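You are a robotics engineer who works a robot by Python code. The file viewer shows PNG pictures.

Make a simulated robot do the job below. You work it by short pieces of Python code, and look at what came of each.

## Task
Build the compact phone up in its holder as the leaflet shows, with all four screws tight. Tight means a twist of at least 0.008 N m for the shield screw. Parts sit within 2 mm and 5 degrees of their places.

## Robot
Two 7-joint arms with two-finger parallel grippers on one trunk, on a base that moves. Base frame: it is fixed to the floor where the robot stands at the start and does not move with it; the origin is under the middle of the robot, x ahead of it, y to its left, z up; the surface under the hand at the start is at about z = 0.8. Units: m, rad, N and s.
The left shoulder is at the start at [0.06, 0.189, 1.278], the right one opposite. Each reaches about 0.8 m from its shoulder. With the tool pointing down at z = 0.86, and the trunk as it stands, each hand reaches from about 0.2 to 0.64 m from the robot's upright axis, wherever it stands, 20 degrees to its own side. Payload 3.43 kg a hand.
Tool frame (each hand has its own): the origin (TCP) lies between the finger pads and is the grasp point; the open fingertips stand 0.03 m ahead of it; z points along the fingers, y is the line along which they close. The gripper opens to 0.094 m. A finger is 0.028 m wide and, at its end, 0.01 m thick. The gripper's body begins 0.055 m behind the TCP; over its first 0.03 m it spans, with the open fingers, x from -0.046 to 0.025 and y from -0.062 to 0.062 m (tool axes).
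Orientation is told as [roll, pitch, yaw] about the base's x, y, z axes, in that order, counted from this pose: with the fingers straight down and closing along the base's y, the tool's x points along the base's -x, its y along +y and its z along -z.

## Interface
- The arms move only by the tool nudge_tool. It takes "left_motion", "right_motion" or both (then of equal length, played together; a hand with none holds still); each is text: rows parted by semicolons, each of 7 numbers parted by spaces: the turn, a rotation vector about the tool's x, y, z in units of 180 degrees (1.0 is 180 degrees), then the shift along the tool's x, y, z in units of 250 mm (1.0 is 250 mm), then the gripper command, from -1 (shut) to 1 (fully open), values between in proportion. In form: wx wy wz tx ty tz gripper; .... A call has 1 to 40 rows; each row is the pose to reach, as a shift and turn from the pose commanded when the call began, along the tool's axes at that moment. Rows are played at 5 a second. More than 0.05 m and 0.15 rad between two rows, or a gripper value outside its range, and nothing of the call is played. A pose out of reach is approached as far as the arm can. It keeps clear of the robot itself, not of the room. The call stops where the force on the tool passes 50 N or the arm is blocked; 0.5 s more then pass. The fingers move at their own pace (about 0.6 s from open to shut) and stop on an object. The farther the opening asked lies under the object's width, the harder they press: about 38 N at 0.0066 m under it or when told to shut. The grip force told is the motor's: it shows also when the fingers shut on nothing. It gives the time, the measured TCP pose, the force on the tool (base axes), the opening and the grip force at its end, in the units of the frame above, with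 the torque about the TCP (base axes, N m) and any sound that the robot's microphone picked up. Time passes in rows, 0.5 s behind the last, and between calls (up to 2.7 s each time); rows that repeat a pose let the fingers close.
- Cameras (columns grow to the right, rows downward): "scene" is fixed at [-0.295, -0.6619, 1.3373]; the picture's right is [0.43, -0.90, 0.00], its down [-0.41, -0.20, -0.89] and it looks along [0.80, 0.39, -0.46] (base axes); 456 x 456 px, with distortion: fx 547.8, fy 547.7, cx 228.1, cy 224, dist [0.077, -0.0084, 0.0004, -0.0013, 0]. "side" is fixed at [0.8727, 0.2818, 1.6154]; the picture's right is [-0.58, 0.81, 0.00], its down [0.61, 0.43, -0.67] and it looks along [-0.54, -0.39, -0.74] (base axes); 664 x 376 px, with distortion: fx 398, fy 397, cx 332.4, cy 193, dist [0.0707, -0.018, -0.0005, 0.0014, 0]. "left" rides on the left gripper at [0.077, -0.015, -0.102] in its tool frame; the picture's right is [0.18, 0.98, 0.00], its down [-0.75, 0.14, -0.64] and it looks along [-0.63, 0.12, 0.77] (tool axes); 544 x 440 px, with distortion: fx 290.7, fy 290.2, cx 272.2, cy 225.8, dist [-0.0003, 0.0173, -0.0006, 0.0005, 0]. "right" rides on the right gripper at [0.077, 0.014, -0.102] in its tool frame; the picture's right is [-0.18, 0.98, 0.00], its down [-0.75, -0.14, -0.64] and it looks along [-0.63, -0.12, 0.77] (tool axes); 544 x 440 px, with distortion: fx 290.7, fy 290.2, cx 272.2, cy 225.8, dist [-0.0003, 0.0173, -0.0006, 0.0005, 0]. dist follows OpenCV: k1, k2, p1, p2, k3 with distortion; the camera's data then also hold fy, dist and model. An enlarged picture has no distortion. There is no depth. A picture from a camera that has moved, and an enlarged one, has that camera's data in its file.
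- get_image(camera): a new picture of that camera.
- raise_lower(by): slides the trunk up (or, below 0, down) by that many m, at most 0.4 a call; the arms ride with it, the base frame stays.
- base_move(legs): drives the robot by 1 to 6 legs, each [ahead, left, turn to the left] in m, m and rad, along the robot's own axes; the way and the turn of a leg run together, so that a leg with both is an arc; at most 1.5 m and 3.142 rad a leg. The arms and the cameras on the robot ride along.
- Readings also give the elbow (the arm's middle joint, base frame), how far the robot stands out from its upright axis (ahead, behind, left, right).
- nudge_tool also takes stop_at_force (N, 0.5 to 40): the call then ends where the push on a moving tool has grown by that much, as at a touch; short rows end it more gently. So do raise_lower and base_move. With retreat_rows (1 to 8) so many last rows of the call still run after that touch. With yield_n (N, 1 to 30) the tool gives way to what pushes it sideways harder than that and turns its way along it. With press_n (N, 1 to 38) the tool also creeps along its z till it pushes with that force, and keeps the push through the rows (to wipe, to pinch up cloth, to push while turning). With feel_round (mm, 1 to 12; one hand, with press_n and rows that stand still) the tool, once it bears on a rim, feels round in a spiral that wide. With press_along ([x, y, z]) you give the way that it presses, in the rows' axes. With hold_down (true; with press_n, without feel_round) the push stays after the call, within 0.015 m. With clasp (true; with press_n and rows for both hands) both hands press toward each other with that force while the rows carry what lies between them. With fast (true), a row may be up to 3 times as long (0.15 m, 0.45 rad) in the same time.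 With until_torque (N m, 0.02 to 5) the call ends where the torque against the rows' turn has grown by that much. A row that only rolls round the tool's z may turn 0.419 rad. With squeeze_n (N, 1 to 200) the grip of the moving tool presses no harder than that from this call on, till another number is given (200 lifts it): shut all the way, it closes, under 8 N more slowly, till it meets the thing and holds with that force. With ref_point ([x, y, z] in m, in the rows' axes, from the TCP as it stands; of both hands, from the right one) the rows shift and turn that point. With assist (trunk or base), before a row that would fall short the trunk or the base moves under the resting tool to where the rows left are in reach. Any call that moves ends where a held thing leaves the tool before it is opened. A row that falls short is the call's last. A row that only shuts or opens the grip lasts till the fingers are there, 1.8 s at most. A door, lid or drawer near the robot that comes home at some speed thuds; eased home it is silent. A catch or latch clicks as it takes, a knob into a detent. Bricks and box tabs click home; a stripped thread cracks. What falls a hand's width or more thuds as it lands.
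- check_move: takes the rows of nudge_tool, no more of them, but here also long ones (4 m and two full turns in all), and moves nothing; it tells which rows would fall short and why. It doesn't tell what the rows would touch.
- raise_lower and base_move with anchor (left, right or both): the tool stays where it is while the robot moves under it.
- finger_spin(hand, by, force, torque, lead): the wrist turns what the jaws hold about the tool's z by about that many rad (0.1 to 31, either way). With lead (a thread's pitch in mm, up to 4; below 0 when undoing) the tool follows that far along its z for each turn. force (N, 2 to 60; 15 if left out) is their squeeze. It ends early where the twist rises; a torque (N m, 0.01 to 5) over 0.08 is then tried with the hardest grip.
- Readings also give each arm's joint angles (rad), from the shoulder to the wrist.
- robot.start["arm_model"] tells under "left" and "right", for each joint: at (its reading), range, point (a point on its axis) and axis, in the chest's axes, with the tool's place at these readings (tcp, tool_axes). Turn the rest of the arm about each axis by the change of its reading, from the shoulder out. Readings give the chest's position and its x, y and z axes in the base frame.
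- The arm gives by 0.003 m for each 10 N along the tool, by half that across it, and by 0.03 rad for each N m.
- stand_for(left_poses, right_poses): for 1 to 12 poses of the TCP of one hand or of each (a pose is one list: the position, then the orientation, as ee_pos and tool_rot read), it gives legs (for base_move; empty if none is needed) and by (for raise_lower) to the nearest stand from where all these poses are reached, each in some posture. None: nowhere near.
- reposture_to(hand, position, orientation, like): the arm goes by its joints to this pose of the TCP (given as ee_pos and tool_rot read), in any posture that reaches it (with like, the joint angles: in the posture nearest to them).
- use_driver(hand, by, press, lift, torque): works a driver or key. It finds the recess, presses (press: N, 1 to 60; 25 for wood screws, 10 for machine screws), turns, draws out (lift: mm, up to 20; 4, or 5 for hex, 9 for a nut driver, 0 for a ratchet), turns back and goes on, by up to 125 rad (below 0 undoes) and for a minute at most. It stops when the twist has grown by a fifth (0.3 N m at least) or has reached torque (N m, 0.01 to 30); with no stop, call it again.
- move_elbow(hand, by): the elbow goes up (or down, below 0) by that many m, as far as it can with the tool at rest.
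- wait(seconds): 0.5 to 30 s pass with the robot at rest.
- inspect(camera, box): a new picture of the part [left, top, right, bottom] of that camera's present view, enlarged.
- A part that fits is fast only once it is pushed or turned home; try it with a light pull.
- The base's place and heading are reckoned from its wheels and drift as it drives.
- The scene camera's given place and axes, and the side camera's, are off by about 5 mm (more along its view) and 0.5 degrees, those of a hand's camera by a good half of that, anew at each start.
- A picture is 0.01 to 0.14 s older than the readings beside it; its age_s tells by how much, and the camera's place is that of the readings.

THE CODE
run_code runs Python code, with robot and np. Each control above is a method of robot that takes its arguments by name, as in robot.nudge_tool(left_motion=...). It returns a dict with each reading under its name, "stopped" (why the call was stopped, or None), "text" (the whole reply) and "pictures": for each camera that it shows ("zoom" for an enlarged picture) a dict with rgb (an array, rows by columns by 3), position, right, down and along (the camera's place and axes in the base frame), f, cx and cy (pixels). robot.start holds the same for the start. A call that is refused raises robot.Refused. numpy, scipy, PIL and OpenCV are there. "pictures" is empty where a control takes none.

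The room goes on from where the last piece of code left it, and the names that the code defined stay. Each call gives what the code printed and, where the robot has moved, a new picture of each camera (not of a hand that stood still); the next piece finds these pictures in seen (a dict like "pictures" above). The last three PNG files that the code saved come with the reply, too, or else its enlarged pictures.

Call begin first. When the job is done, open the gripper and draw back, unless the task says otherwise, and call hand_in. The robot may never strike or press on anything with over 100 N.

Request:
begin()

```text
The code runs in /workdir/runs/start0.
time: 0.0
left_ee_pos: [0.4044, 0.29, 1.1231]
left_tool_rot: [0.0, -0.001, 0.0]
left_force: [-0.5, 0.2, 0.0]
left_wrist_torque: [-0.01, 0.01, -0.05]
left_gripper_width: 0.0939
left_gripper_force: 0.1
left_joint angles: [0.288, 0.347, 0.297, 1.902, 0.0, 0.593, -0.288]
left_elbow: [0.2286, 0.239, 1.5331]
right_ee_pos: [0.1866, -0.5248, 1.0629]
right_tool_rot: [0.001, 0.002, 0.001]
right_force: [0.2, 0.1, 0.4]
right_wrist_torque: [-0.02, -0.02, -0.04]
right_gripper_width: 0.0939
right_gripper_force: 0.1
right_joint angles: [1.211, 0.335, 0.611, 1.714, 0.0, 0.482, -1.211]
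right_elbow: [0.1328, -0.3814, 1.4922]
trunk travel left (down, up): [-0.85, 0.14]
robot x, y, heading: [-0.0015, -0.0006, 0.001]
stands out: [0.454, 0.23, 0.352, 0.586]
chest position: [0.0008, -0.0016, 1.2767]
chest axes: [[1.0, 0.0, -0.0009], [0.0, 1.0, 0.0007], [0.0009, -0.0007, 1.0]]
at 0 s; pictures: scene, right, left, side
```

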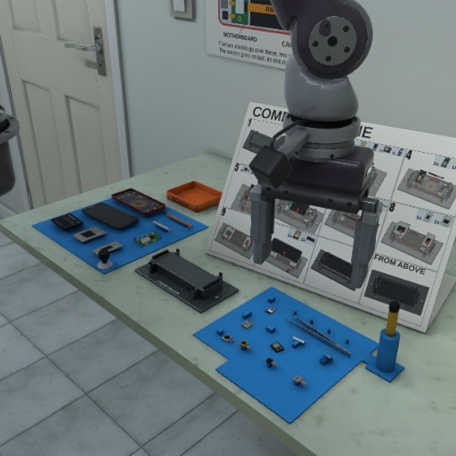

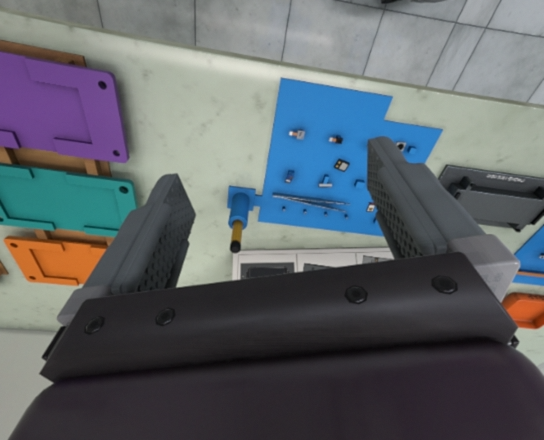

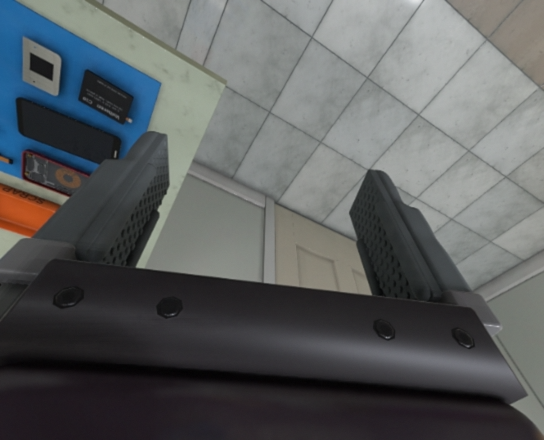

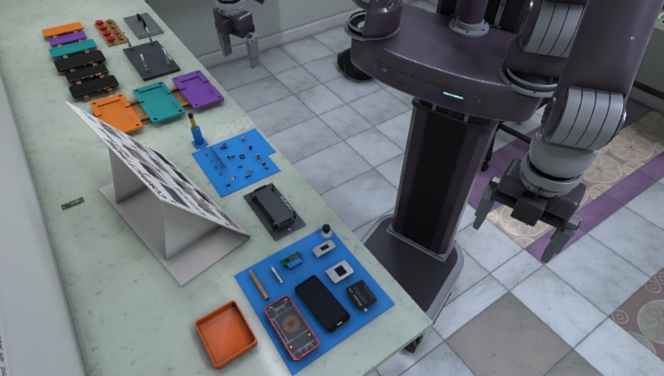

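```python
import time, os
print(robot.start.keys())
print(robot.start['text'])
print(robot.start['arm_model'])
r=robot.inspect(camera='scene', box=[200,90,456,346])
print(r['text'])
print({k:(v if k!='rgb' else v.shape) for k,v in r['pictures']['zoom'].items()})
r=robot.inspect(camera='scene', box=[190,0,310,120])
```

```text
dict_keys(['stopped', 'text', 'time', 'left_ee_pos', 'left_tool_rot', 'left_force', 'left_wrist_torque', 'left_gripper_width', 'left_gripper_force', 'left_joint angles', 'left_elbow', 'right_ee_pos', 'right_tool_rot', 'right_force', 'right_wrist_torque', 'right_gripper_width', 'right_gripper_force', 'right_joint angles', 'right_elbow', 'trunk travel left (down, up)', 'robot x, y, heading', 'stands out', 'chest position', 'chest axes', 'pictures', 'arm_model'])
time: 0.0
left_ee_pos: [0.4044, 0.29, 1.1231]
left_tool_rot: [0.0, -0.001, 0.0]
left_force: [-0.5, 0.2, 0.0]
left_wrist_torque: [-0.01, 0.01, -0.05]
left_gripper_width: 0.0939
left_gripper_force: 0.1
left_joint angles: [0.288, 0.347, 0.297, 1.902, 0.0, 0.593, -0.288]
left_elbow: [0.2286, 0.239, 1.5331]
right_ee_pos: [0.1866, -0.5248, 1.0629]
right_tool_rot: [0.001, 0.002, 0.001]
right_force: [0.2, 0.1, 0.4]
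right_wrist_torque: [-0.02, -0.02, -0.04]
right_gripper_width: 0.0939
right_gripper_force: 0.1
right_joint angles: [1.211, 0.335, 0.611, 1.714, 0.0, 0.482, -1.211]
right_elbow: [0.1328, -0.3814, 1.4922]
trunk travel left (down, up): [-0.85, 0.14]
robot x, y, heading: [-0.0015, -0.0006, 0.001]
stands out: [0.454, 0.23, 0.352, 0.586]
chest position: [0.0008, -0.0016, 1.2767]
chest axes: [[1.0, 0.0, -0.0009], [0.0, 1.0, 0.0007], [0.0009, -0.0007, 1.0]]
{'left': {'at': [0.28815, 0.3475, 0.29706, 1.90311, 0.0, 0.59376, -0.28815], 'range': [[-2.25147, 2.25147], [-0.31416, 2.70526], [-0.45379, 1.65806], [0.03491, 2.56563], [-2.86234, 2.86234], [-2.00713, 0.95993], [-3.00197, 3.00197]], 'point': [[0.059, 0.1897, -0.0997], [0.0589, 0.1897, 0.0003], [0.1106, 0.2052, 0.1496], [0.2285, 0.2403, 0.2558], [0.3026, 0.2622, 0.2035], [0.4014, 0.2913, 0.0511], [0.4015, 0.2913, -0.0189]], 'axis': [[-0.0009, 0.0007, 1.0], [-0.2841, 0.9588, -0.0009], [-0.2841, 0.9588, -0.0009], [-0.2841, 0.9588, -0.0009], [-0.5373, -0.1584, 0.8284], [-0.2841, 0.9588, -0.0009], [-0.0009, 0.0007, 1.0]], 'slides': [False, False, False, False, False, False, False], 'tcp': [0.4016, 0.2912, -0.1539], 'tool_axes': [[-1.0, 0.0001, -0.0009], [0.0001, 1.0, -0.0007], [0.0009, -0.0007, -1.0]]}, 'right': {'at': [1.21178, 0.33545, 0.61052, 1.71409, -0.00017, 0.48154, -1.21178], 'range': [[-2.25147, 2.25147], [-0.31416, 2.70526], [-0.45379, 1.65806], [0.03491, 2.56563], [-2.86234, 2.86234], [-2.00713, 0.95993], [-3.00197, 3.00197]], 'point': [[0.059, -0.188, -0.0994], [0.0589, -0.1879, 0.0006], [0.0771, -0.2367, 0.1505], [0.1294, -0.3763, 0.2154], [0.1543, -0.4426, 0.1548], [0.1844, -0.5225, -0.0081], [0.1844, -0.5225, -0.0781]], 'axis': [[0.0009, -0.0007, -1.0], [0.9363, 0.3513, 0.0006], [0.9363, 0.3513, 0.0006], [0.9363,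 0.3513, 0.0006], [0.1634, -0.4341, -0.8859], [0.9362, 0.3514, 0.0005], [0.0008, -0.0007, -1.0]], 'slides': [False, False, False, False, False, False, False], 'tcp': [0.1846, -0.5226, -0.2131], 'tool_axes': [[-1.0, -0.0001, -0.0008], [-0.0001, 1.0, -0.0007], [0.0008, -0.0007, -1.0]]}}
1.79 times; it has an f, cx and cy of its own
{'position': array([-0.295 , -0.6619,  1.3373]), 'right': array([ 0.4341, -0.9009,  0.    ]), 'down': array([-0.4139, -0.1994, -0.8882]), 'along': array([ 0.8002,  0.3856, -0.4594]), 'f': 980.0, 'cx': 51.4, 'cy': 238.6, 'age_s': 0.109, 'rgb': (456, 456, 3)}
at 0 s; pictures: 002_zoom.png, 003_zoom.png
```

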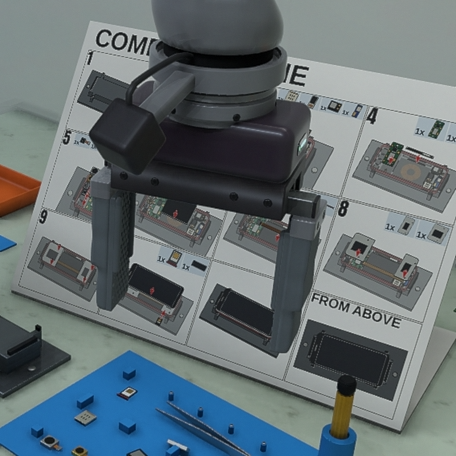

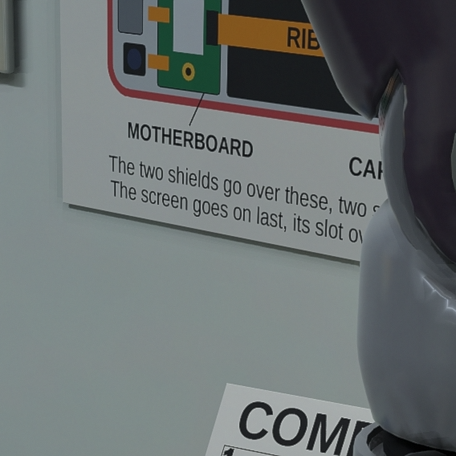

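```python
import numpy as np, cv2
from scipy.spatial.transform import Rotation as Rot
from PIL import Image
np.set_printoptions(precision=4, suppress=True, linewidth=150)
R0=np.diag([-1.,1.,-1.])
def rpy2R(r): return Rot.from_euler('xyz',r).as_matrix()@R0
def R2rpy(R): return Rot.from_matrix(R@R0.T).as_euler('xyz')
S={'last':robot.start}
for k,p in robot.start['pictures'].items(): print(k,{a:(b if a!='rgb' else b.shape) for a,b in p.items()})
def ray(p,u,v):
    fx=p['f']; fy=p.get('fy',fx)
    if p.get('dist') is not None:
        K=np.array([[fx,0,p['cx']],[0,fy,p['cy']],[0,0,1.]])
        x,y=cv2.undistortPoints(np.array([[[u,v]]],float),K,np.array(p['dist'],float))[0,0]
    else: x=(u-p['cx'])/fx; y=(v-p['cy'])/fy
    d=x*np.array(p['right'])+y*np.array(p['down'])+np.array(p['along'])
    return np.array(p['position'],float), d/np.linalg.norm(d)
def onz(p,u,v,z):
    o,d=ray(p,u,v); return o+d*(z-o[2])/d[2]
def proj(p,X):
    X=np.atleast_2d(X)-np.array(p['position']); M=np.array([p['right'],p['down'],p['along']]); c=X@M.T
    fx=p['f']; fy=p.get('fy',fx)
    if p.get('dist') is not None:
        K=np.array([[fx,0,p['cx']],[0,fy,p['cy']],[0,0,1.]])
        return cv2.projectPoints(c,np.zeros(3),np.zeros(3),K,np.array(p['dist'],float))[0][:,0]
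    return np.stack([fx*c[:,0]/c[:,2]+p['cx'],fy*c[:,1]/c[:,2]+p['cy']],1)
def tri(obs):
    A=np.zeros((3,3));b=np.zeros(3);rs=[]
    for p,u,v in obs:
        o,d=ray(p,u,v);P=np.eye(3)-np.outer(d,d);A+=P;b+=P@o;rs.append((o,P))
    X=np.linalg.solve(A,b); return X,[round(float(np.linalg.norm(P@(X-o))),5) for o,P in rs]
P=robot.start['pictures']
print('holder',tri([(P['scene'],186,272),(P['side'],273,206)]))
print('driver top',tri([(P['scene'],394,305),(P['side'],190,115),(P['right'],235,247)]))
print('tray',tri([(P['scene'],194,196),(P['side'],226,335)]))
print('mat corner',tri([(P['scene'],291,423),(P['side'],256,129),(P['right'],281,78)]))
print('table corner',onz(P['side'],432,323,0.8),onz(P['left'],226,82,0.8), onz(P['side'],230,100,0.8))
print('leaflet',tri([(P['scene'],207,255),(P['side'],250,236)]), onz(P['scene'],426,333,.8))
```

```text
scene {'position': array([-0.295 , -0.6619,  1.3373]), 'right': array([ 0.4341, -0.9009,  0.    ]), 'down': array([-0.4139, -0.1994, -0.8882]), 'along': array([ 0.8002,  0.3856, -0.4594]), 'f': 547.8, 'cx': 228.1, 'cy': 224.0, 'fy': 547.7, 'dist': array([ 0.077 , -0.0084,  0.0004, -0.0013,  0.    ]), 'model': 'radial', 'age_s': 0.109, 'rgb': (456, 456, 3)}
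right {'position': array([ 0.1085, -0.5094,  1.1651]), 'right': array([0.1834, 0.983 , 0.0008]), 'down': array([ 0.7541, -0.1412,  0.6414]), 'along': array([ 0.6306, -0.117 , -0.7672]), 'f': 290.7, 'cx': 272.2, 'cy': 225.8, 'fy': 290.2, 'dist': array([-0.0003,  0.0173, -0.0006,  0.0005,  0.    ]), 'model': 'radial', 'age_s': 0.032, 'rgb': (440, 544, 3)}
left {'position': array([0.3266, 0.2742, 1.2242]), 'right': array([-0.1838,  0.9829,  0.0009]), 'down': array([0.7543, 0.1405, 0.6414]), 'along': array([ 0.6303,  0.1186, -0.7672]), 'f': 290.7, 'cx': 272.2, 'cy': 225.8, 'fy': 290.2, 'dist': array([-0.0003,  0.0173, -0.0006,  0.0005,  0.    ]), 'model': 'radial', 'age_s': 0.031, 'rgb': (440, 544, 3)}
side {'position': array([0.8727, 0.2818, 1.6154]), 'right': array([-0.5805,  0.8142,  0.    ]), 'down': array([ 0.6054,  0.4316, -0.6688]), 'along': array([-0.5445, -0.3882, -0.7435]), 'f': 398.0, 'cx': 332.4, 'cy': 193.0, 'fy': 397.0, 'dist': array([ 0.0707, -0.018 , -0.0005,  0.0014,  0.    ]), 'model': 'radial', 'age_s': 0.068, 'rgb': (376, 664, 3)}
holder (array([ 0.4148, -0.2366,  0.8152]), [0.00043, 0.00043])
driver top (array([ 0.3447, -0.5994,  0.9054]), [0.00141, 0.00075, 0.00205])
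tray (array([ 0.7248, -0.0862,  0.808 ]), [0.00395, 0.00395])
mat corner (array([ 0.1914, -0.5129,  0.7956]), [0.00215, 0.00499, 0.003])
table corner [0.4549 0.2417 0.8   ] [0.4386 0.2324 0.8   ] [ 0.1283 -0.684   0.8   ]
leaflet (array([ 0.5118, -0.2288,  0.7969]), [0.00092, 0.00092]) [ 0.4456 -0.6411  0.8   ]
at 0 s; pictures: none, as the robot has not moved
```

```python
print(repr(robot.start['right_ee_pos']),repr(robot.start['right_tool_rot']))
G={'left':1.0,'right':1.0}
def w2g(w): return float(np.clip(w/0.094*2-1,-1,1))
def upd(r):
    if 'left_ee_pos' in r or 'right_ee_pos' in r:
        d=dict(S['last']); d.update(r); S['last']=d
    return r
def pose(h):
    r=S['last']; return np.array(r[h+'_ee_pos'],float), rpy2R(r[h+'_tool_rot'])
def rowstr(rows): return '; '.join(' '.join('%.6f'%x for x in r) for r in rows)
def mkrows(h,p1,R1,g=None,step=0.03,rstep=0.11,n=None,hold=0,start=None):
    p0,Ra=pose(h) if start is None else start
    if R1 is None: R1=Ra
    if p1 is None: p1=p0
    t=Ra.T@(np.array(p1)-p0); w=Rot.from_matrix(Ra.T@R1).as_rotvec()
    if n is None: n=max(1,int(np.ceil(max(np.linalg.norm(t)/step,np.linalg.norm(w)/rstep))))
    g=G[h] if g is None else g
    return [list(w*s/np.pi)+list(t*s/0.25)+[g] for s in list(np.arange(1,n+1)/n)+[1.0]*hold]
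def brief(r,h):
    print(h,'t=%.1f'%r['time'],'pos',np.array(r[h+'_ee_pos']),'rot',np.array(r[h+'_tool_rot']),'F',r[h+'_force'],'T',r[h+'_wrist_torque'],'w',r[h+'_gripper_width'],'gf',r[h+'_gripper_force'],'STOP:' ,r['stopped'])
    known=('time','left_','right_','trunk','robot x','stands','chest')
    ex=[l for l in r['text'].split('\n') if not l.startswith(known) or 'mean' in l]
    if ex: print('   |',' | '.join(ex))
def move(h,p1=None,R1=None,g=None,step=0.03,rstep=0.11,n=None,hold=0,quiet=False,**kw):
    rows=mkrows(h,p1,R1,g,step,rstep,n,hold)
    assert len(rows)<=40, len(rows)
    r=upd(robot.nudge_tool(**{h+'_motion':rowstr(rows)},**kw))
    if g is not None: G[h]=g
    if not quiet or r['stopped']: brief(r,h)
    return r
def check(h,p1,R1=None):
    rows=mkrows(h,p1,R1,None,0.05,0.15)
    r=robot.check_move(**{h+'_motion':rowstr(rows)}); print(r['text']); return r
check('right',[0.22,-0.2,1.1],R0)
r=move('right',[0.22,-0.2,1.1],R0)
print(r['text']); print(r['pictures'].keys())
```

```text
[0.1866, -0.5248, 1.0629] [0.001, 0.002, 0.001]
right hand would fall short: row 6, 7 (row 6: the arm would meet the robot's body; short by 0.018 m and 0.0 rad; no clear posture reaches the last pose from here; it does with the base 0.0 m ahead and 0.1 to the left; it does with the tool turned by [-0.192, 0.192, 0.0] rad about the base axes; with assist the robot looks for a place from which the rows are in reach)
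right t=2.8 pos [ 0.2138 -0.2639  1.095 ] rot [0.001 0.002 0.001] F [-0.9, -0.3, 0.5] T [-0.02, -0.01, 0.02] w 0.0939 gf 0.0 STOP: None
   | right hand out of reach, approached as far as the arm can: row 9 (row 9: the arm would meet the robot's body; short by 0.006 m and 0.0 rad) | right joints allow a turn about the tool's z of: [0.0, -2.618]
time: 2.8
left_ee_pos: [0.4036, 0.2923, 1.1227]
left_tool_rot: [0.0, 0.001, 0.0]
left_force: [0.0, -0.3, -0.3]
left_wrist_torque: [0.02, 0.02, -0.03]
left_gripper_width: 0.0939
left_gripper_force: 0.0
left_joint angles: [0.288, 0.356, 0.302, 1.902, -0.002, 0.583, -0.286]
left_elbow: [0.2273, 0.2404, 1.534]
right_ee_pos: [0.2138, -0.2639, 1.095]
right_tool_rot: [0.001, 0.002, 0.001]
right_force: [-0.9, -0.3, 0.5]
right_wrist_torque: [-0.02, -0.01, 0.02]
right_gripper_width: 0.0939
right_gripper_force: 0.0
right_joint angles: [0.459, -0.204, 0.742, 2.393, 0.0, 0.211, -0.459]
right_elbow: [0.1309, -0.2244, 1.5559]
right hand out of reach, approached as far as the arm can: row 9 (row 9: the arm would meet the robot's body; short by 0.006 m and 0.0 rad)
right joints allow a turn about the tool's z of: [0.0, -2.618]
trunk travel left (down, up): [-0.85, 0.14]
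robot x, y, heading: [-0.0015, -0.0006, 0.001]
stands out: [0.454, 0.23, 0.353, 0.326]
chest position: [0.0009, 0.0002, 1.2814]
chest axes: [[1.0, 0.0, -0.0009], [0.0, 1.0, -0.0002], [0.0009, 0.0002, 1.0]]
dict_keys([])
at 3 s; pictures: scene, right, side
```

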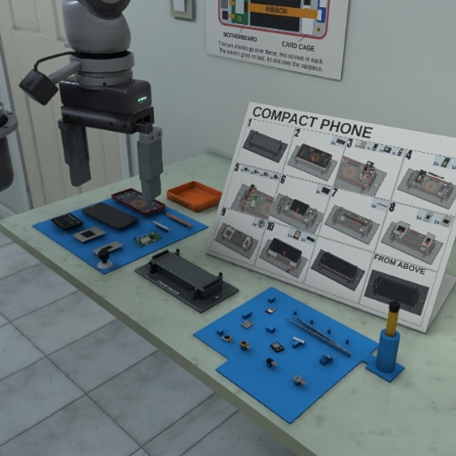

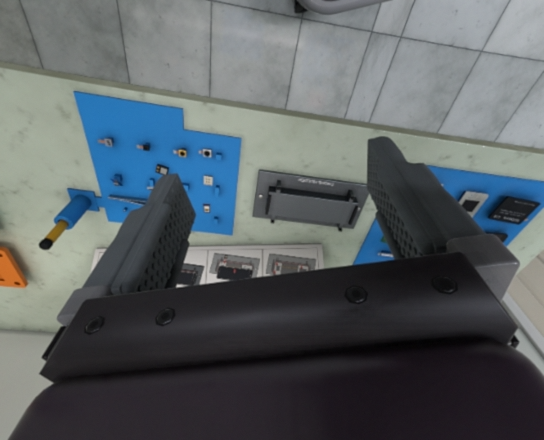

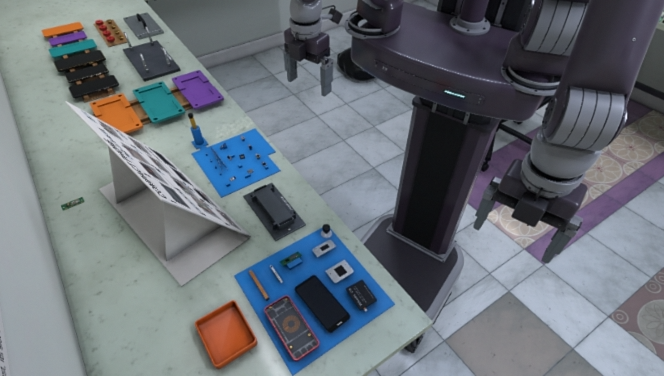

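```python
def zoom(cam,box):
    r=robot.inspect(camera=cam,box=[int(round(b)) for b in box]); return r['pictures']['zoom']
def save(img,name,scale=1):
    if isinstance(img,dict): img=img['rgb']
    im=Image.fromarray(np.ascontiguousarray(img).astype(np.uint8))
    if scale!=1: im=im.resize((int(im.width*scale),int(im.height*scale)),Image.BICUBIC)
    im.save(name)
def mosaic(cam,box,mag,tile=None):
    # stitched enlarged view; returns a pinhole picture dict
    W,H={'scene':(456,456),'side':(664,376)}.get(cam,(544,440))
    tw,th=W/mag,H/mag
    nx=int(np.ceil((box[2]-box[0])/(tw*0.9))); ny=int(np.ceil((box[3]-box[1])/(th*0.9)))
    zs=[]
    for j in range(ny):
        for i in range(nx):
            l=box[0]+(0 if nx==1 else i*(box[2]-box[0]-tw)/(nx-1)); t=box[1]+(0 if ny==1 else j*(box[3]-box[1]-th)/(ny-1))
            l=min(max(l,0),W-tw); t=min(max(t,0),H-th)
            zs.append(zoom(cam,[l,t,l+tw,t+th]))
    f=zs[0]['f']
    ext=[]
    for z in zs:
        s=f/z['f'];h,w=z['rgb'].shape[:2]; ext.append([-z['cx']*s,-z['cy']*s,(w-z['cx'])*s,(h-z['cy'])*s])
    ext=np.array(ext); x0,y0=ext[:,:2].min(0); x1,y1=ext[:,2:].max(0)
    Wd,Hd=int(x1-x0),int(y1-y0); acc=np.zeros((Hd,Wd,3));wt=np.zeros((Hd,Wd))
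    for z in zs:
        s=f/z['f'];M=np.array([[s,0,-z['cx']*s-x0],[0,s,-z['cy']*s-y0]])
        h,w=z['rgb'].shape[:2]
        m=np.minimum.outer(np.minimum(np.arange(h),np.arange(h)[::-1]),np.minimum(np.arange(w),np.arange(w)[::-1])).astype(np.float32)+0.01
        mm=cv2.warpAffine(m,M,(Wd,Hd)); acc+=cv2.warpAffine(z['rgb'].astype(np.float32),M,(Wd,Hd),flags=cv2.INTER_CUBIC,borderMode=cv2.BORDER_REPLICATE)*mm[...,None]; wt+=mm
    o=dict(zs[0]); o['rgb']=np.clip(acc/np.maximum(wt,1e-6)[...,None],0,255).astype(np.uint8); o['cx']=-x0;o['cy']=-y0
    return o
t0=time.time()
m=mosaic('scene',[205,100,456,335],6); print(m['rgb'].shape,time.time()-t0)
save(m,'leaf.png')
m2=mosaic('scene',[200,0,352,84],6); save(m2,'poster.png')
```

```text
(1408, 1496, 3) 14.189687967300415
at 3 s; pictures: leaf.png, poster.png
```

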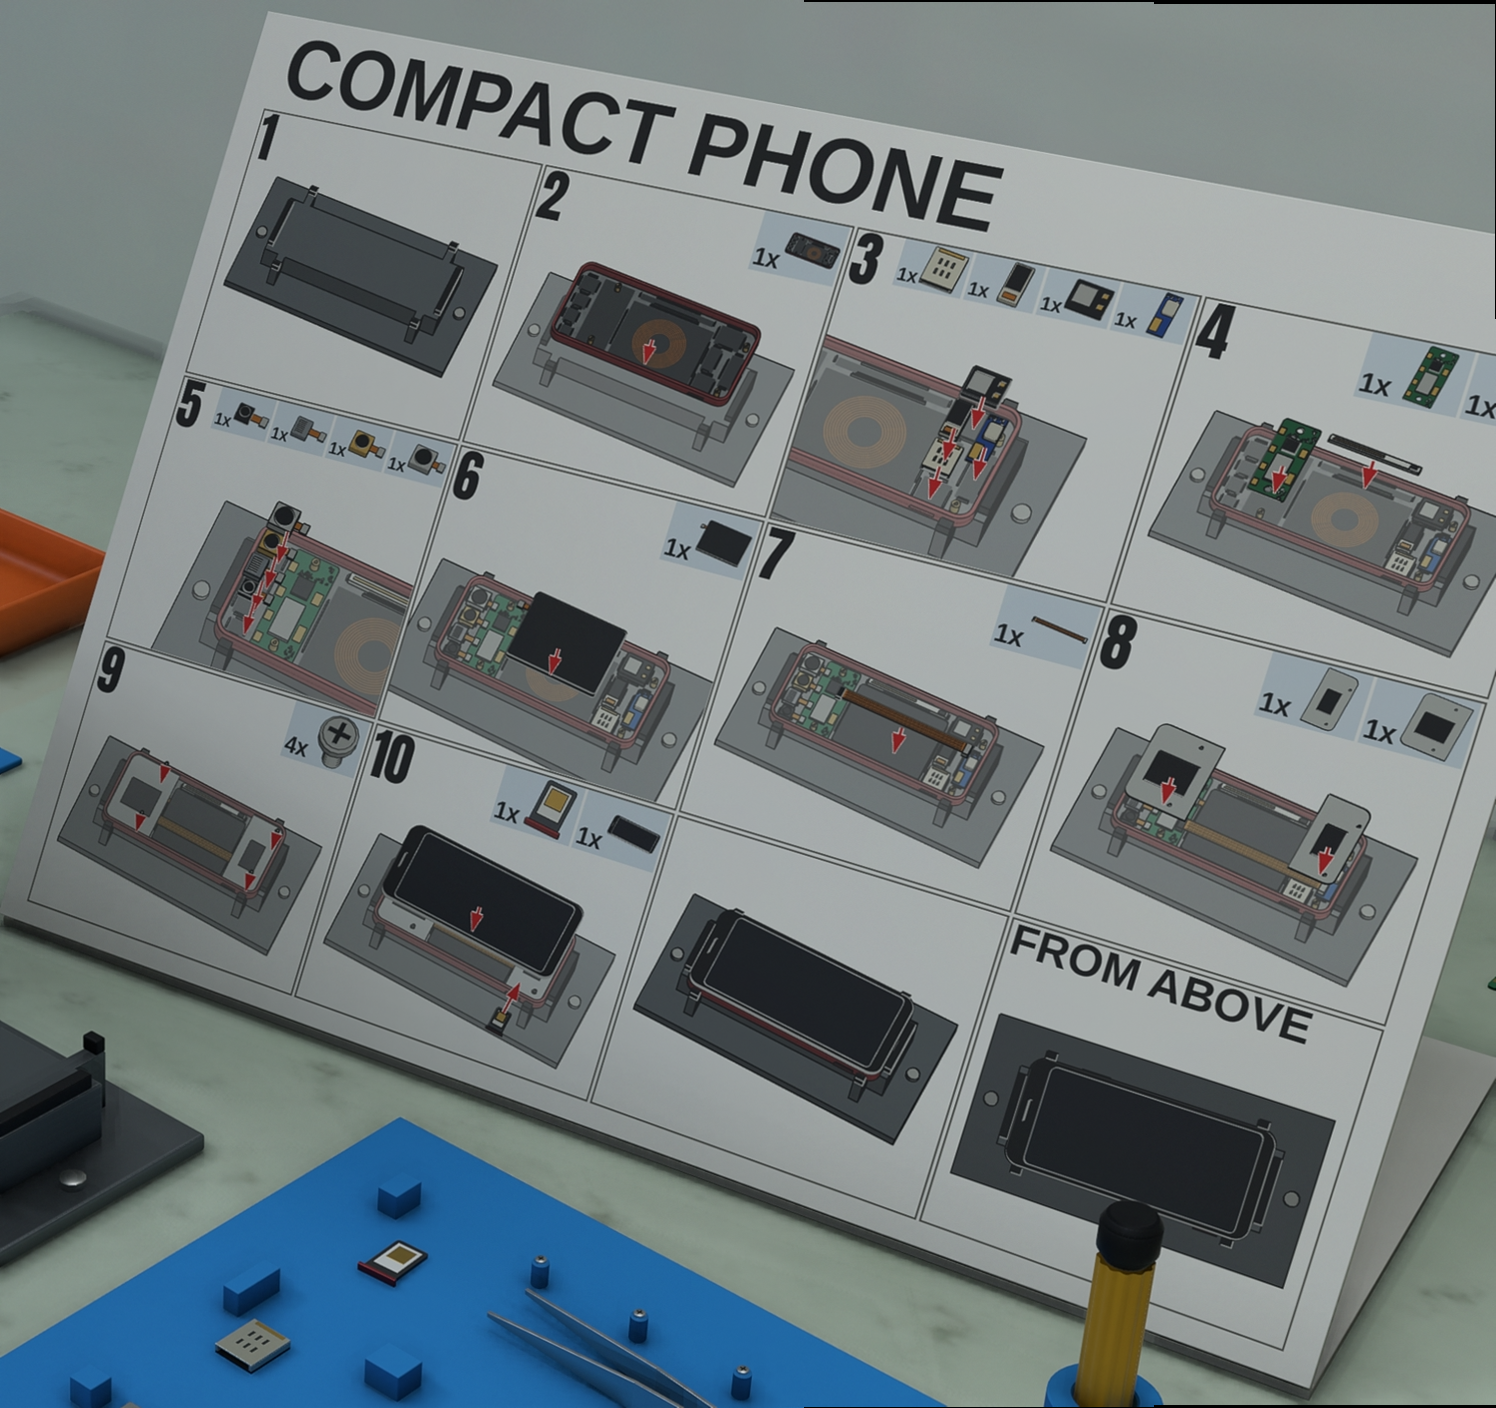

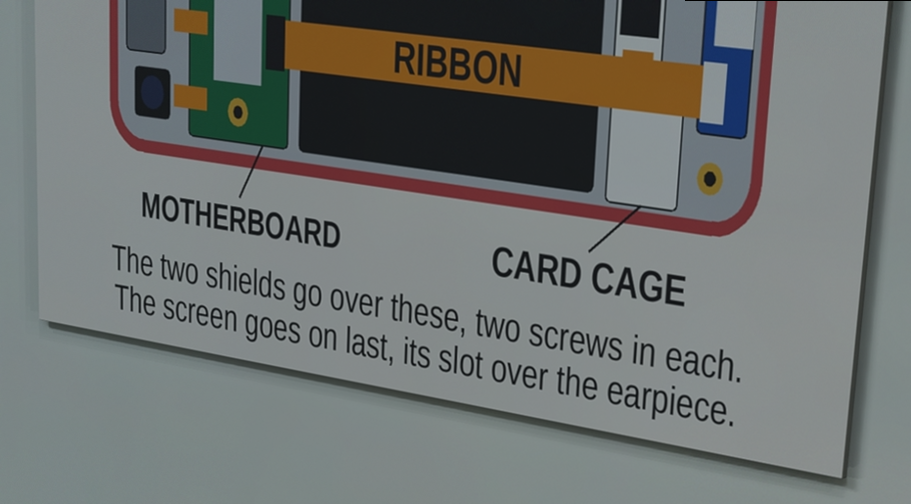

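```python
m=mosaic('scene',[190,280,410,428],6); save(m,'matR.png'); SC_R=m
m=mosaic('scene',[28,175,245,315],6); save(m,'matL.png'); SC_L=m
m=mosaic('side',[185,105,405,376],5); save(m,'sideall.png'); SD=m
```

```text
at 3 s; pictures: matR.png, matL.png, sideall.png
```

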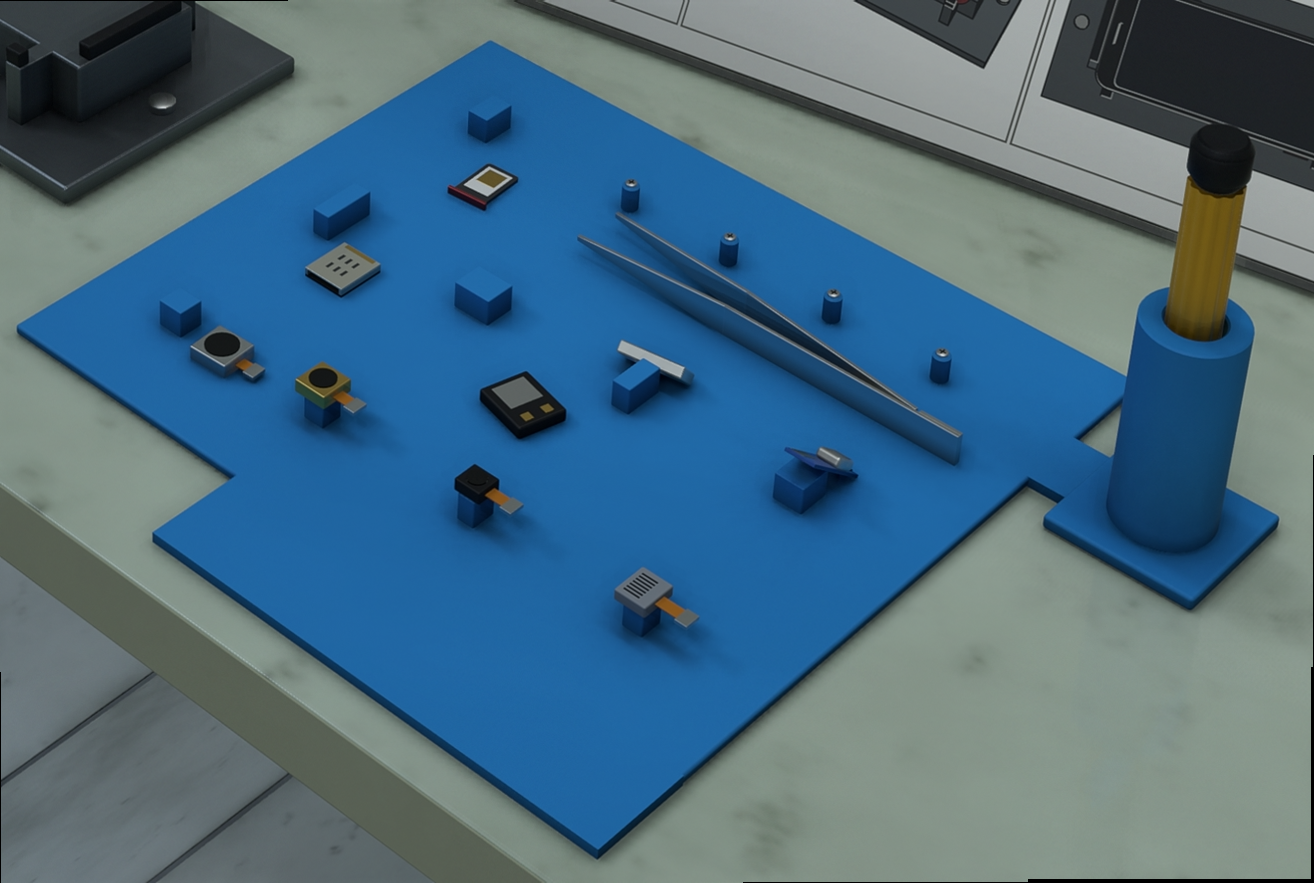

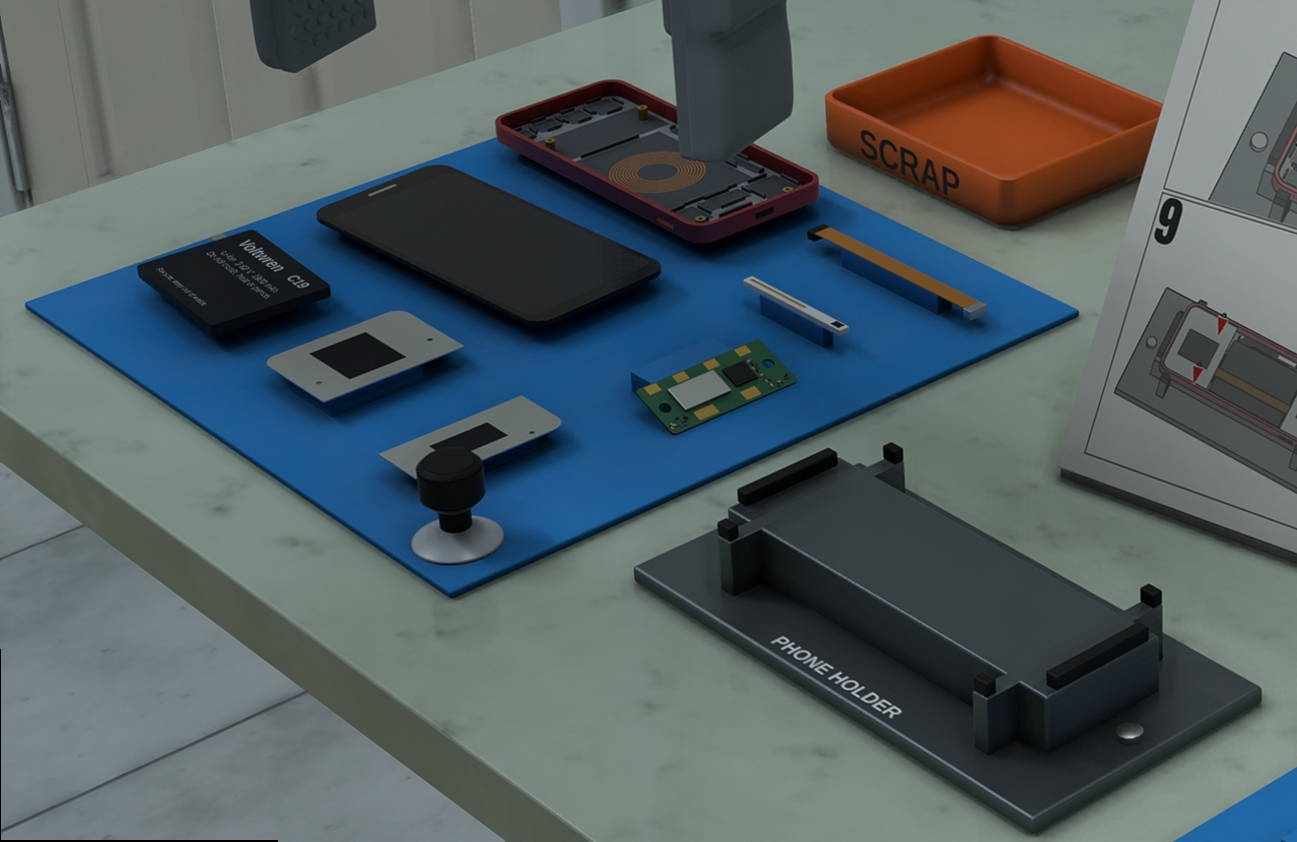

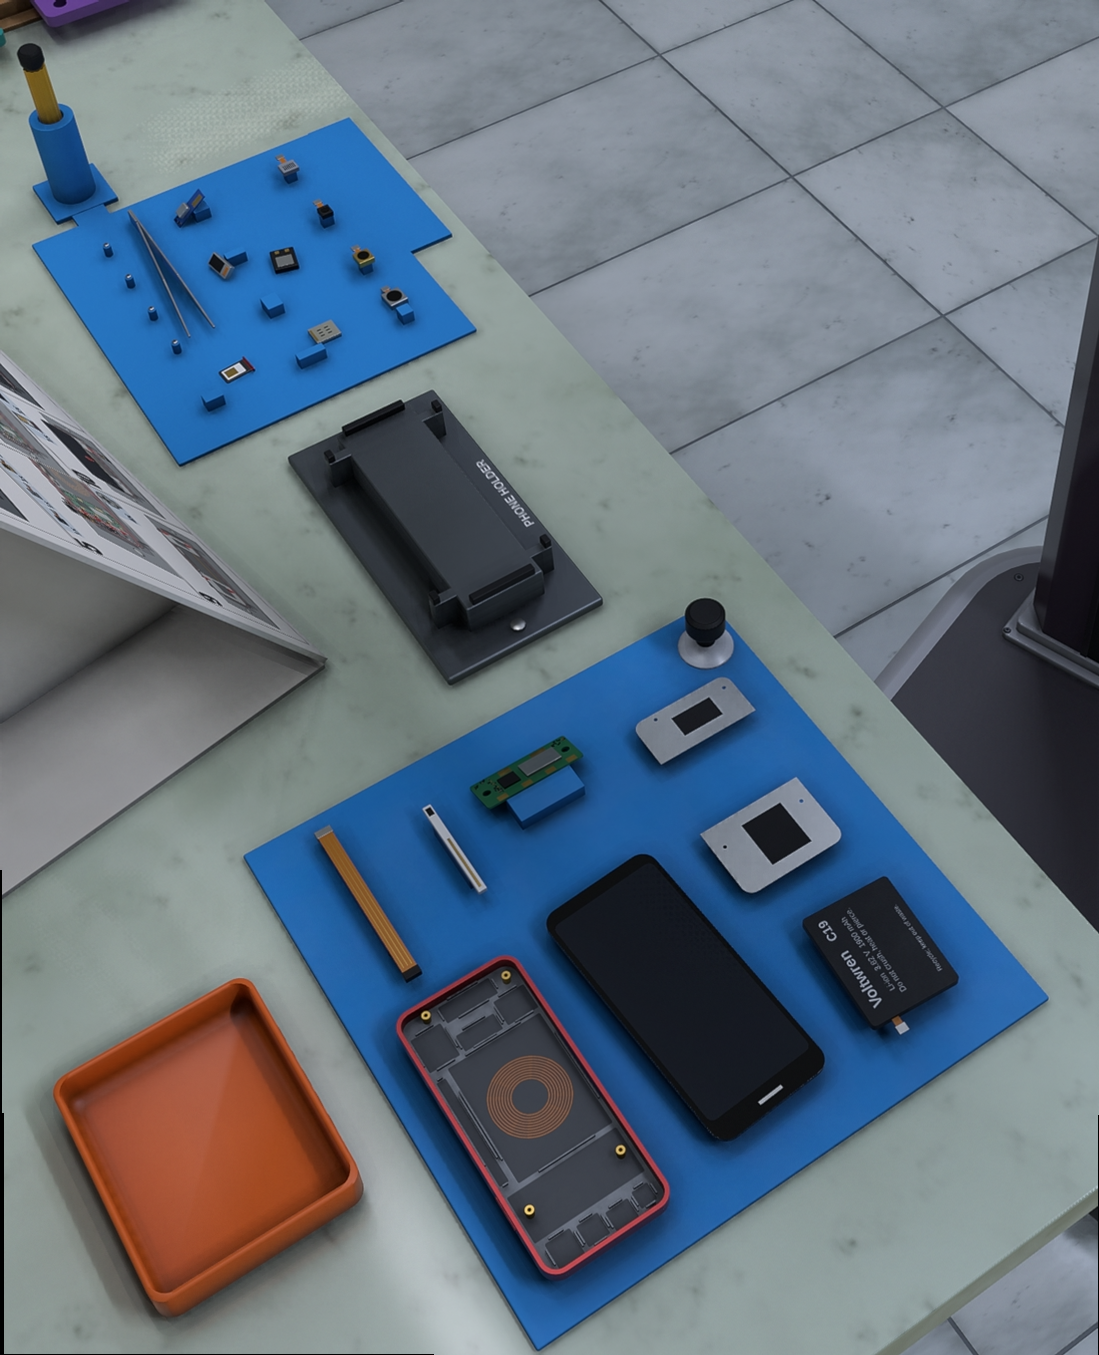

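```python
p=robot.get_image(camera='side')['pictures']['side']
for n,uv,z in [('black thing',(355,78),0.0),('chair leg',(487,168),0.03),('base corner a',(362,243),0.25),('base b',(385,215),0.25),('base c',(463,258),0.25),('base d',(430,322),0.25),('wheel',(412,345),0.03)]:
    print(n,onz(p,*uv,z))
z=zoom('side',[300,0,664,376]); 
print(robot.stand_for(left_poses=[[0.415,-0.237,0.86,0,0,-0.34],[0.66,0.05,0.85,0,0,-0.34]],right_poses=[[0.415,-0.237,0.86,0,0,-0.34],[0.345,-0.6,0.95,0,0,-0.34]]))
for n,uv,zz in [('housing',(530,1115),0.815),('screen',(685,995),0.815),('batt',(880,950),0.815),('cup',(705,620),0.83),('ribbon',(368,900),0.812)]:
    print(n,onz(SD,*uv,zz))
```

```text
black thing [-1.3302 -1.086   0.    ]
chair leg [-0.9455  0.0503  0.03  ]
base corner a [ 0.0289 -0.1694  0.25  ]
base b [-0.1552 -0.1677  0.25  ]
base c [-0.1447  0.1957  0.25  ]
base d [0.1738 0.2074 0.25  ]
wheel [0.1885 0.1795 0.03  ]
{'stopped': None, 'text': 'legs: [[0.15, -0.075, 0.0]]\nby: -0.1', 'legs': [[0.15, -0.075, 0.0]], 'by': -0.1, 'pictures': {}}
housing [0.6405 0.0117 0.815 ]
screen [0.5603 0.0321 0.815 ]
batt [0.4936 0.0891 0.815 ]
cup [ 0.4016 -0.0727  0.83  ]
ribbon [ 0.6048 -0.1118  0.812 ]
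at 3 s; pictures: scene, side, 064_zoom.png
```

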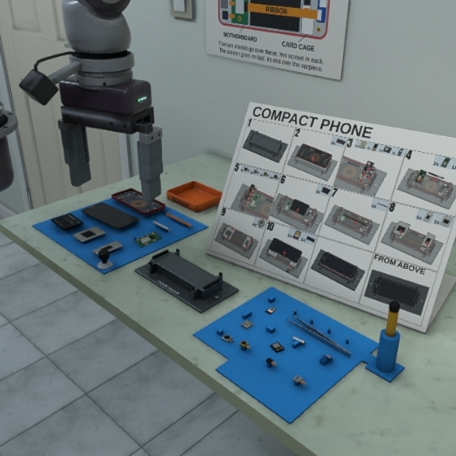

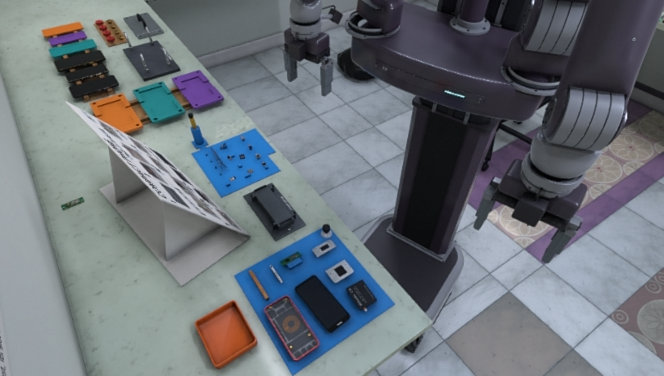

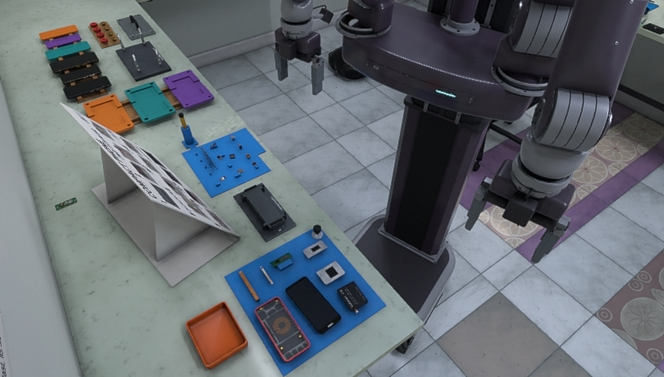

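```python
r=upd(robot.base_move(legs=[[0,0,-0.34],[0.06,-0.08,0]])); print(r['text'])
```

```text
time: 5.6
left_ee_pos: [0.5067, 0.048, 1.1237]
left_tool_rot: [0.002, 0.0, -0.334]
left_force: [-0.1, -0.5, 0.3]
left_wrist_torque: [0.02, -0.05, 0.01]
left_gripper_width: 0.0939
left_gripper_force: 0.1
left_joint angles: [0.288, 0.354, 0.302, 1.902, -0.002, 0.583, -0.286]
left_elbow: [0.3273, 0.0537, 1.5364]
right_ee_pos: [0.1449, -0.4142, 1.0932]
right_tool_rot: [0.002, 0.0, -0.333]
right_force: [-1.7, -0.7, 0.0]
right_wrist_torque: [0.01, -0.03, -0.02]
right_gripper_width: 0.0939
right_gripper_force: 0.2
right_joint angles: [0.459, -0.204, 0.74, 2.395, 0.002, 0.213, -0.463]
right_elbow: [0.0834, -0.3476, 1.556]
trunk travel left (down, up): [-0.854, 0.136]
robot x, y, heading: [0.0307, -0.0967, -0.331]
stands out: [0.455, 0.245, 0.352, 0.326]
chest position: [0.0315, -0.0959, 1.2807]
chest axes: [[0.9451, -0.3268, -0.0013], [0.3268, 0.9451, 0.0003], [0.0011, -0.0007, 1.0]]
at 6 s; pictures: scene, right, left, side
```

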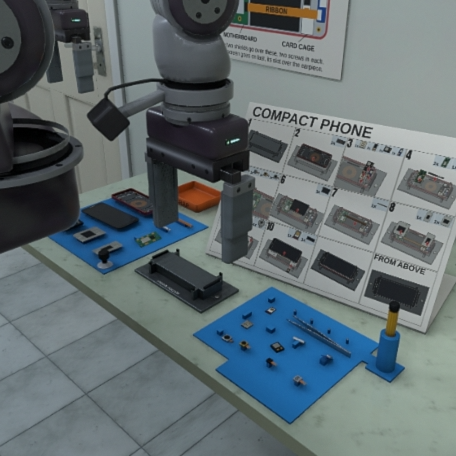

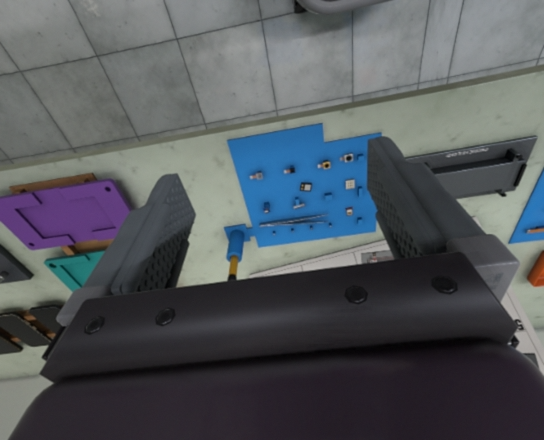

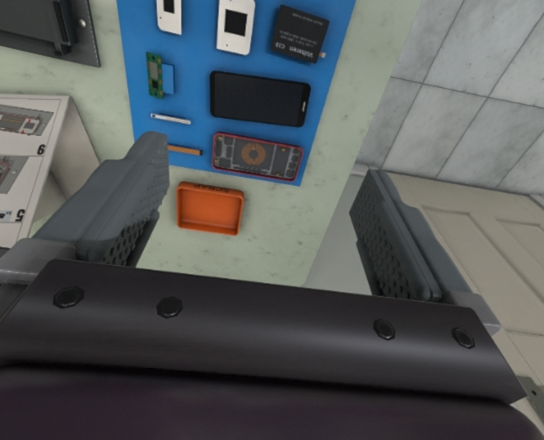

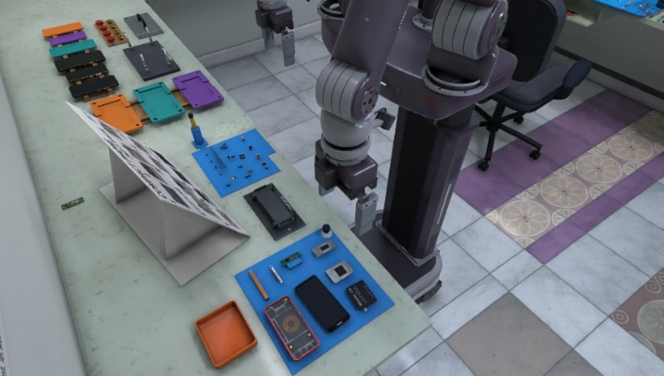

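```python
WO=np.array([0.415,-0.237,0.]); WPSI=-0.339; WR=Rot.from_euler('z',WPSI).as_matrix()
def b2w(p): return WR.T@(np.array(p,float)-WO)
def w2b(p): return WR@np.array(p,float)+WO
def Rw(yaw=0,pitch=0,roll=0): return Rot.from_euler('xyz',[roll,pitch,yaw]).as_matrix()@R0
def pose(h):
    r=S['last']; return b2w(r[h+'_ee_pos']), WR.T@rpy2R(r[h+'_tool_rot'])
def brief(r,h):
    p=b2w(r[h+'_ee_pos']); R=WR.T@rpy2R(r[h+'_tool_rot'])
    print(h,'t=%.1f'%r['time'],'pos',p,'rpy',R2rpy(R),'F',np.round(WR.T@np.array(r[h+'_force']),1),'T',r[h+'_wrist_torque'],'w',r[h+'_gripper_width'],'gf',r[h+'_gripper_force'],'STOP:' ,r['stopped'])
    known=('time','left_','right_','trunk','robot x','stands','chest')
    ex=[l for l in r['text'].split('\n') if (not l.startswith(known) or 'mean' in l) and 'joints allow' not in l]
    if ex: print('   |',' | '.join(ex))
def wpic(p,cam=None):
    q=dict(p); q['position']=b2w(p['position'])
    for k in ('right','down','along'): q[k]=WR.T@np.array(p[k])
    q['cam']=cam; return q
def zoom(cam,box):
    r=robot.inspect(camera=cam,box=[int(round(b)) for b in box]); return wpic(r['pictures']['zoom'],cam)
def img(cam):
    r=robot.get_image(camera=cam); return wpic(r['pictures'][cam],cam)
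print(pose('left'),pose('right'))
check('right',[-0.02,-0.2,1.22],Rw(0,-1.1))
```

```text
(array([-0.0083,  0.2993,  1.1237]), array([[-1.   , -0.005, -0.   ],
       [-0.005,  1.   ,  0.002],
       [ 0.   ,  0.002, -1.   ]])) (array([-0.1958, -0.2569,  1.0932]), array([[-1.   , -0.006, -0.   ],
       [-0.006,  1.   ,  0.002],
       [ 0.   ,  0.002, -1.   ]]))
right hand would fall short: row 4, 5, 6, 7, 8 (row 4: joint 2, 4 at its end (1 is at the shoulder); short by 0.009 m and 0.052 rad; another posture of the arm reaches the last pose; with assist the robot looks for a place from which the rows are in reach)
at 6 s; pictures: scene, side
```

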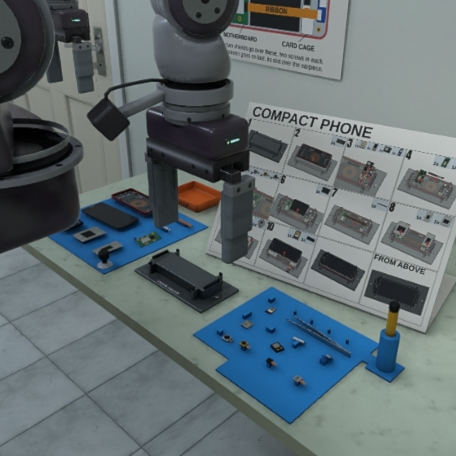

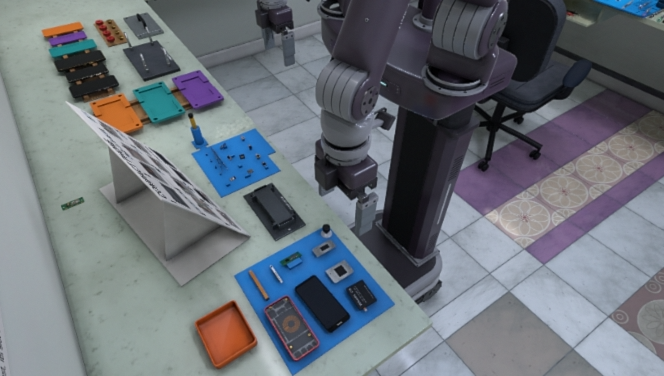

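```python
Ps=wpic(P['scene']); Pd=wpic(P['side'])
print('leaf BL',tri([(Ps,207,255),(Pd,250,236)]))
print('leaf BR',onz(Ps,426,333,.8))
print('leaf TL',tri([(Ps,250,102),(Pd,107,148)]))
print('leaf TR ray',[onz(Pd,66,102,z) for z in (1.0,1.05,1.1)])
o,d=ray(Ps,290,30); print([o+d*(x-o[0])/d[0] for x in (0.5,0.6,0.7)])
print('wall',onz(Ps,207,153,0.8), onz(Pd,40,200,0.8))
check('right',[0.1,-0.2,1.25],Rw(0,-1.15))
```

```text
leaf BL (array([0.0885, 0.0399, 0.7969]), [0.00092, 0.00092])
leaf BR [ 0.1632 -0.3709  0.8   ]
leaf TL (array([0.2382, 0.0142, 1.1109]), [0.05816, 0.05816])
leaf TR ray [array([ 0.3147, -0.4531,  1.    ]), array([ 0.3102, -0.3641,  1.05  ]), array([ 0.3057, -0.2752,  1.1   ])]
[array([0.5   , 0.1975, 1.1519]), array([0.6   , 0.2786, 1.1339]), array([0.7   , 0.3598, 1.1158])]
wall [0.4719 0.4537 0.8   ] [ 0.4832 -0.3814  0.8   ]
right hand would fall short: row 7, 8 (row 7: joint 2, 5 at its end (1 is at the shoulder); short by 0.011 m and 0.035 rad; another posture of the arm reaches the last pose; with assist the robot looks for a place from which the rows are in reach)
at 6 s; pictures: scene, side
```

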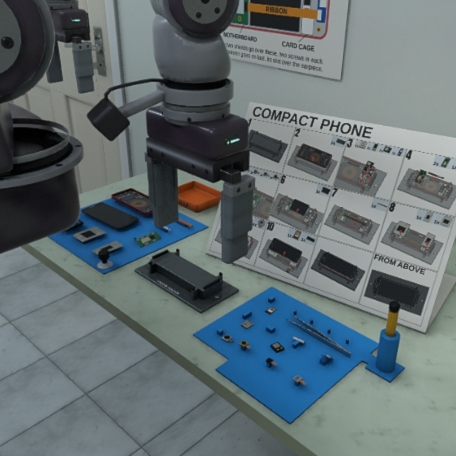

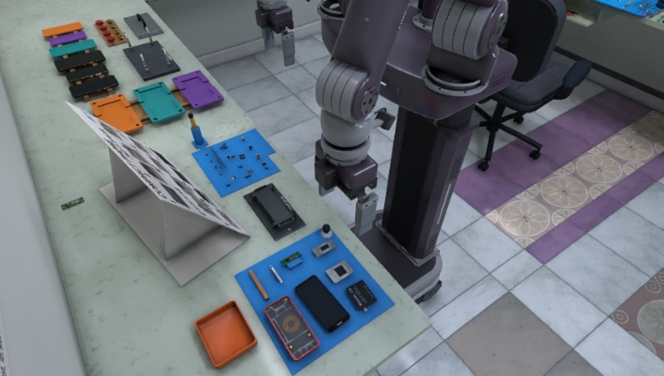

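```python
print(b2w([0.0307,-0.0967,0]))
r=move('left',[0.02,0.197,1.13],Rw(0))
c=check('left',[0.14,0.198,1.2],Rw(0.006,-1.15))
if 'short' not in c['text']:
    r=move('left',[0.14,0.198,1.2],Rw(0.006,-1.15)); print(r['left_joint angles'])
```

```text
[-0.4091  0.0045  0.    ]
left t=7.3 pos [0.0211 0.1967 1.1296] rpy [0.002 0.    0.005] F [ 0.1 -0.8  0.5] T [0.01, -0.03, 0.0] w 0.0939 gf 0.1 STOP: None
every row is in reach
left t=9.9 pos [0.1397 0.1978 1.2001] rpy [ 0.    -1.148  0.003] F [ 0.9  0.8 -0.4] T [0.02, 0.03, 0.02] w 0.0939 gf 0.1 STOP: None
[0.0, 0.201, 0.571, 1.984, -0.003, -0.763, 0.002]
at 10 s; pictures: scene, left, side
```

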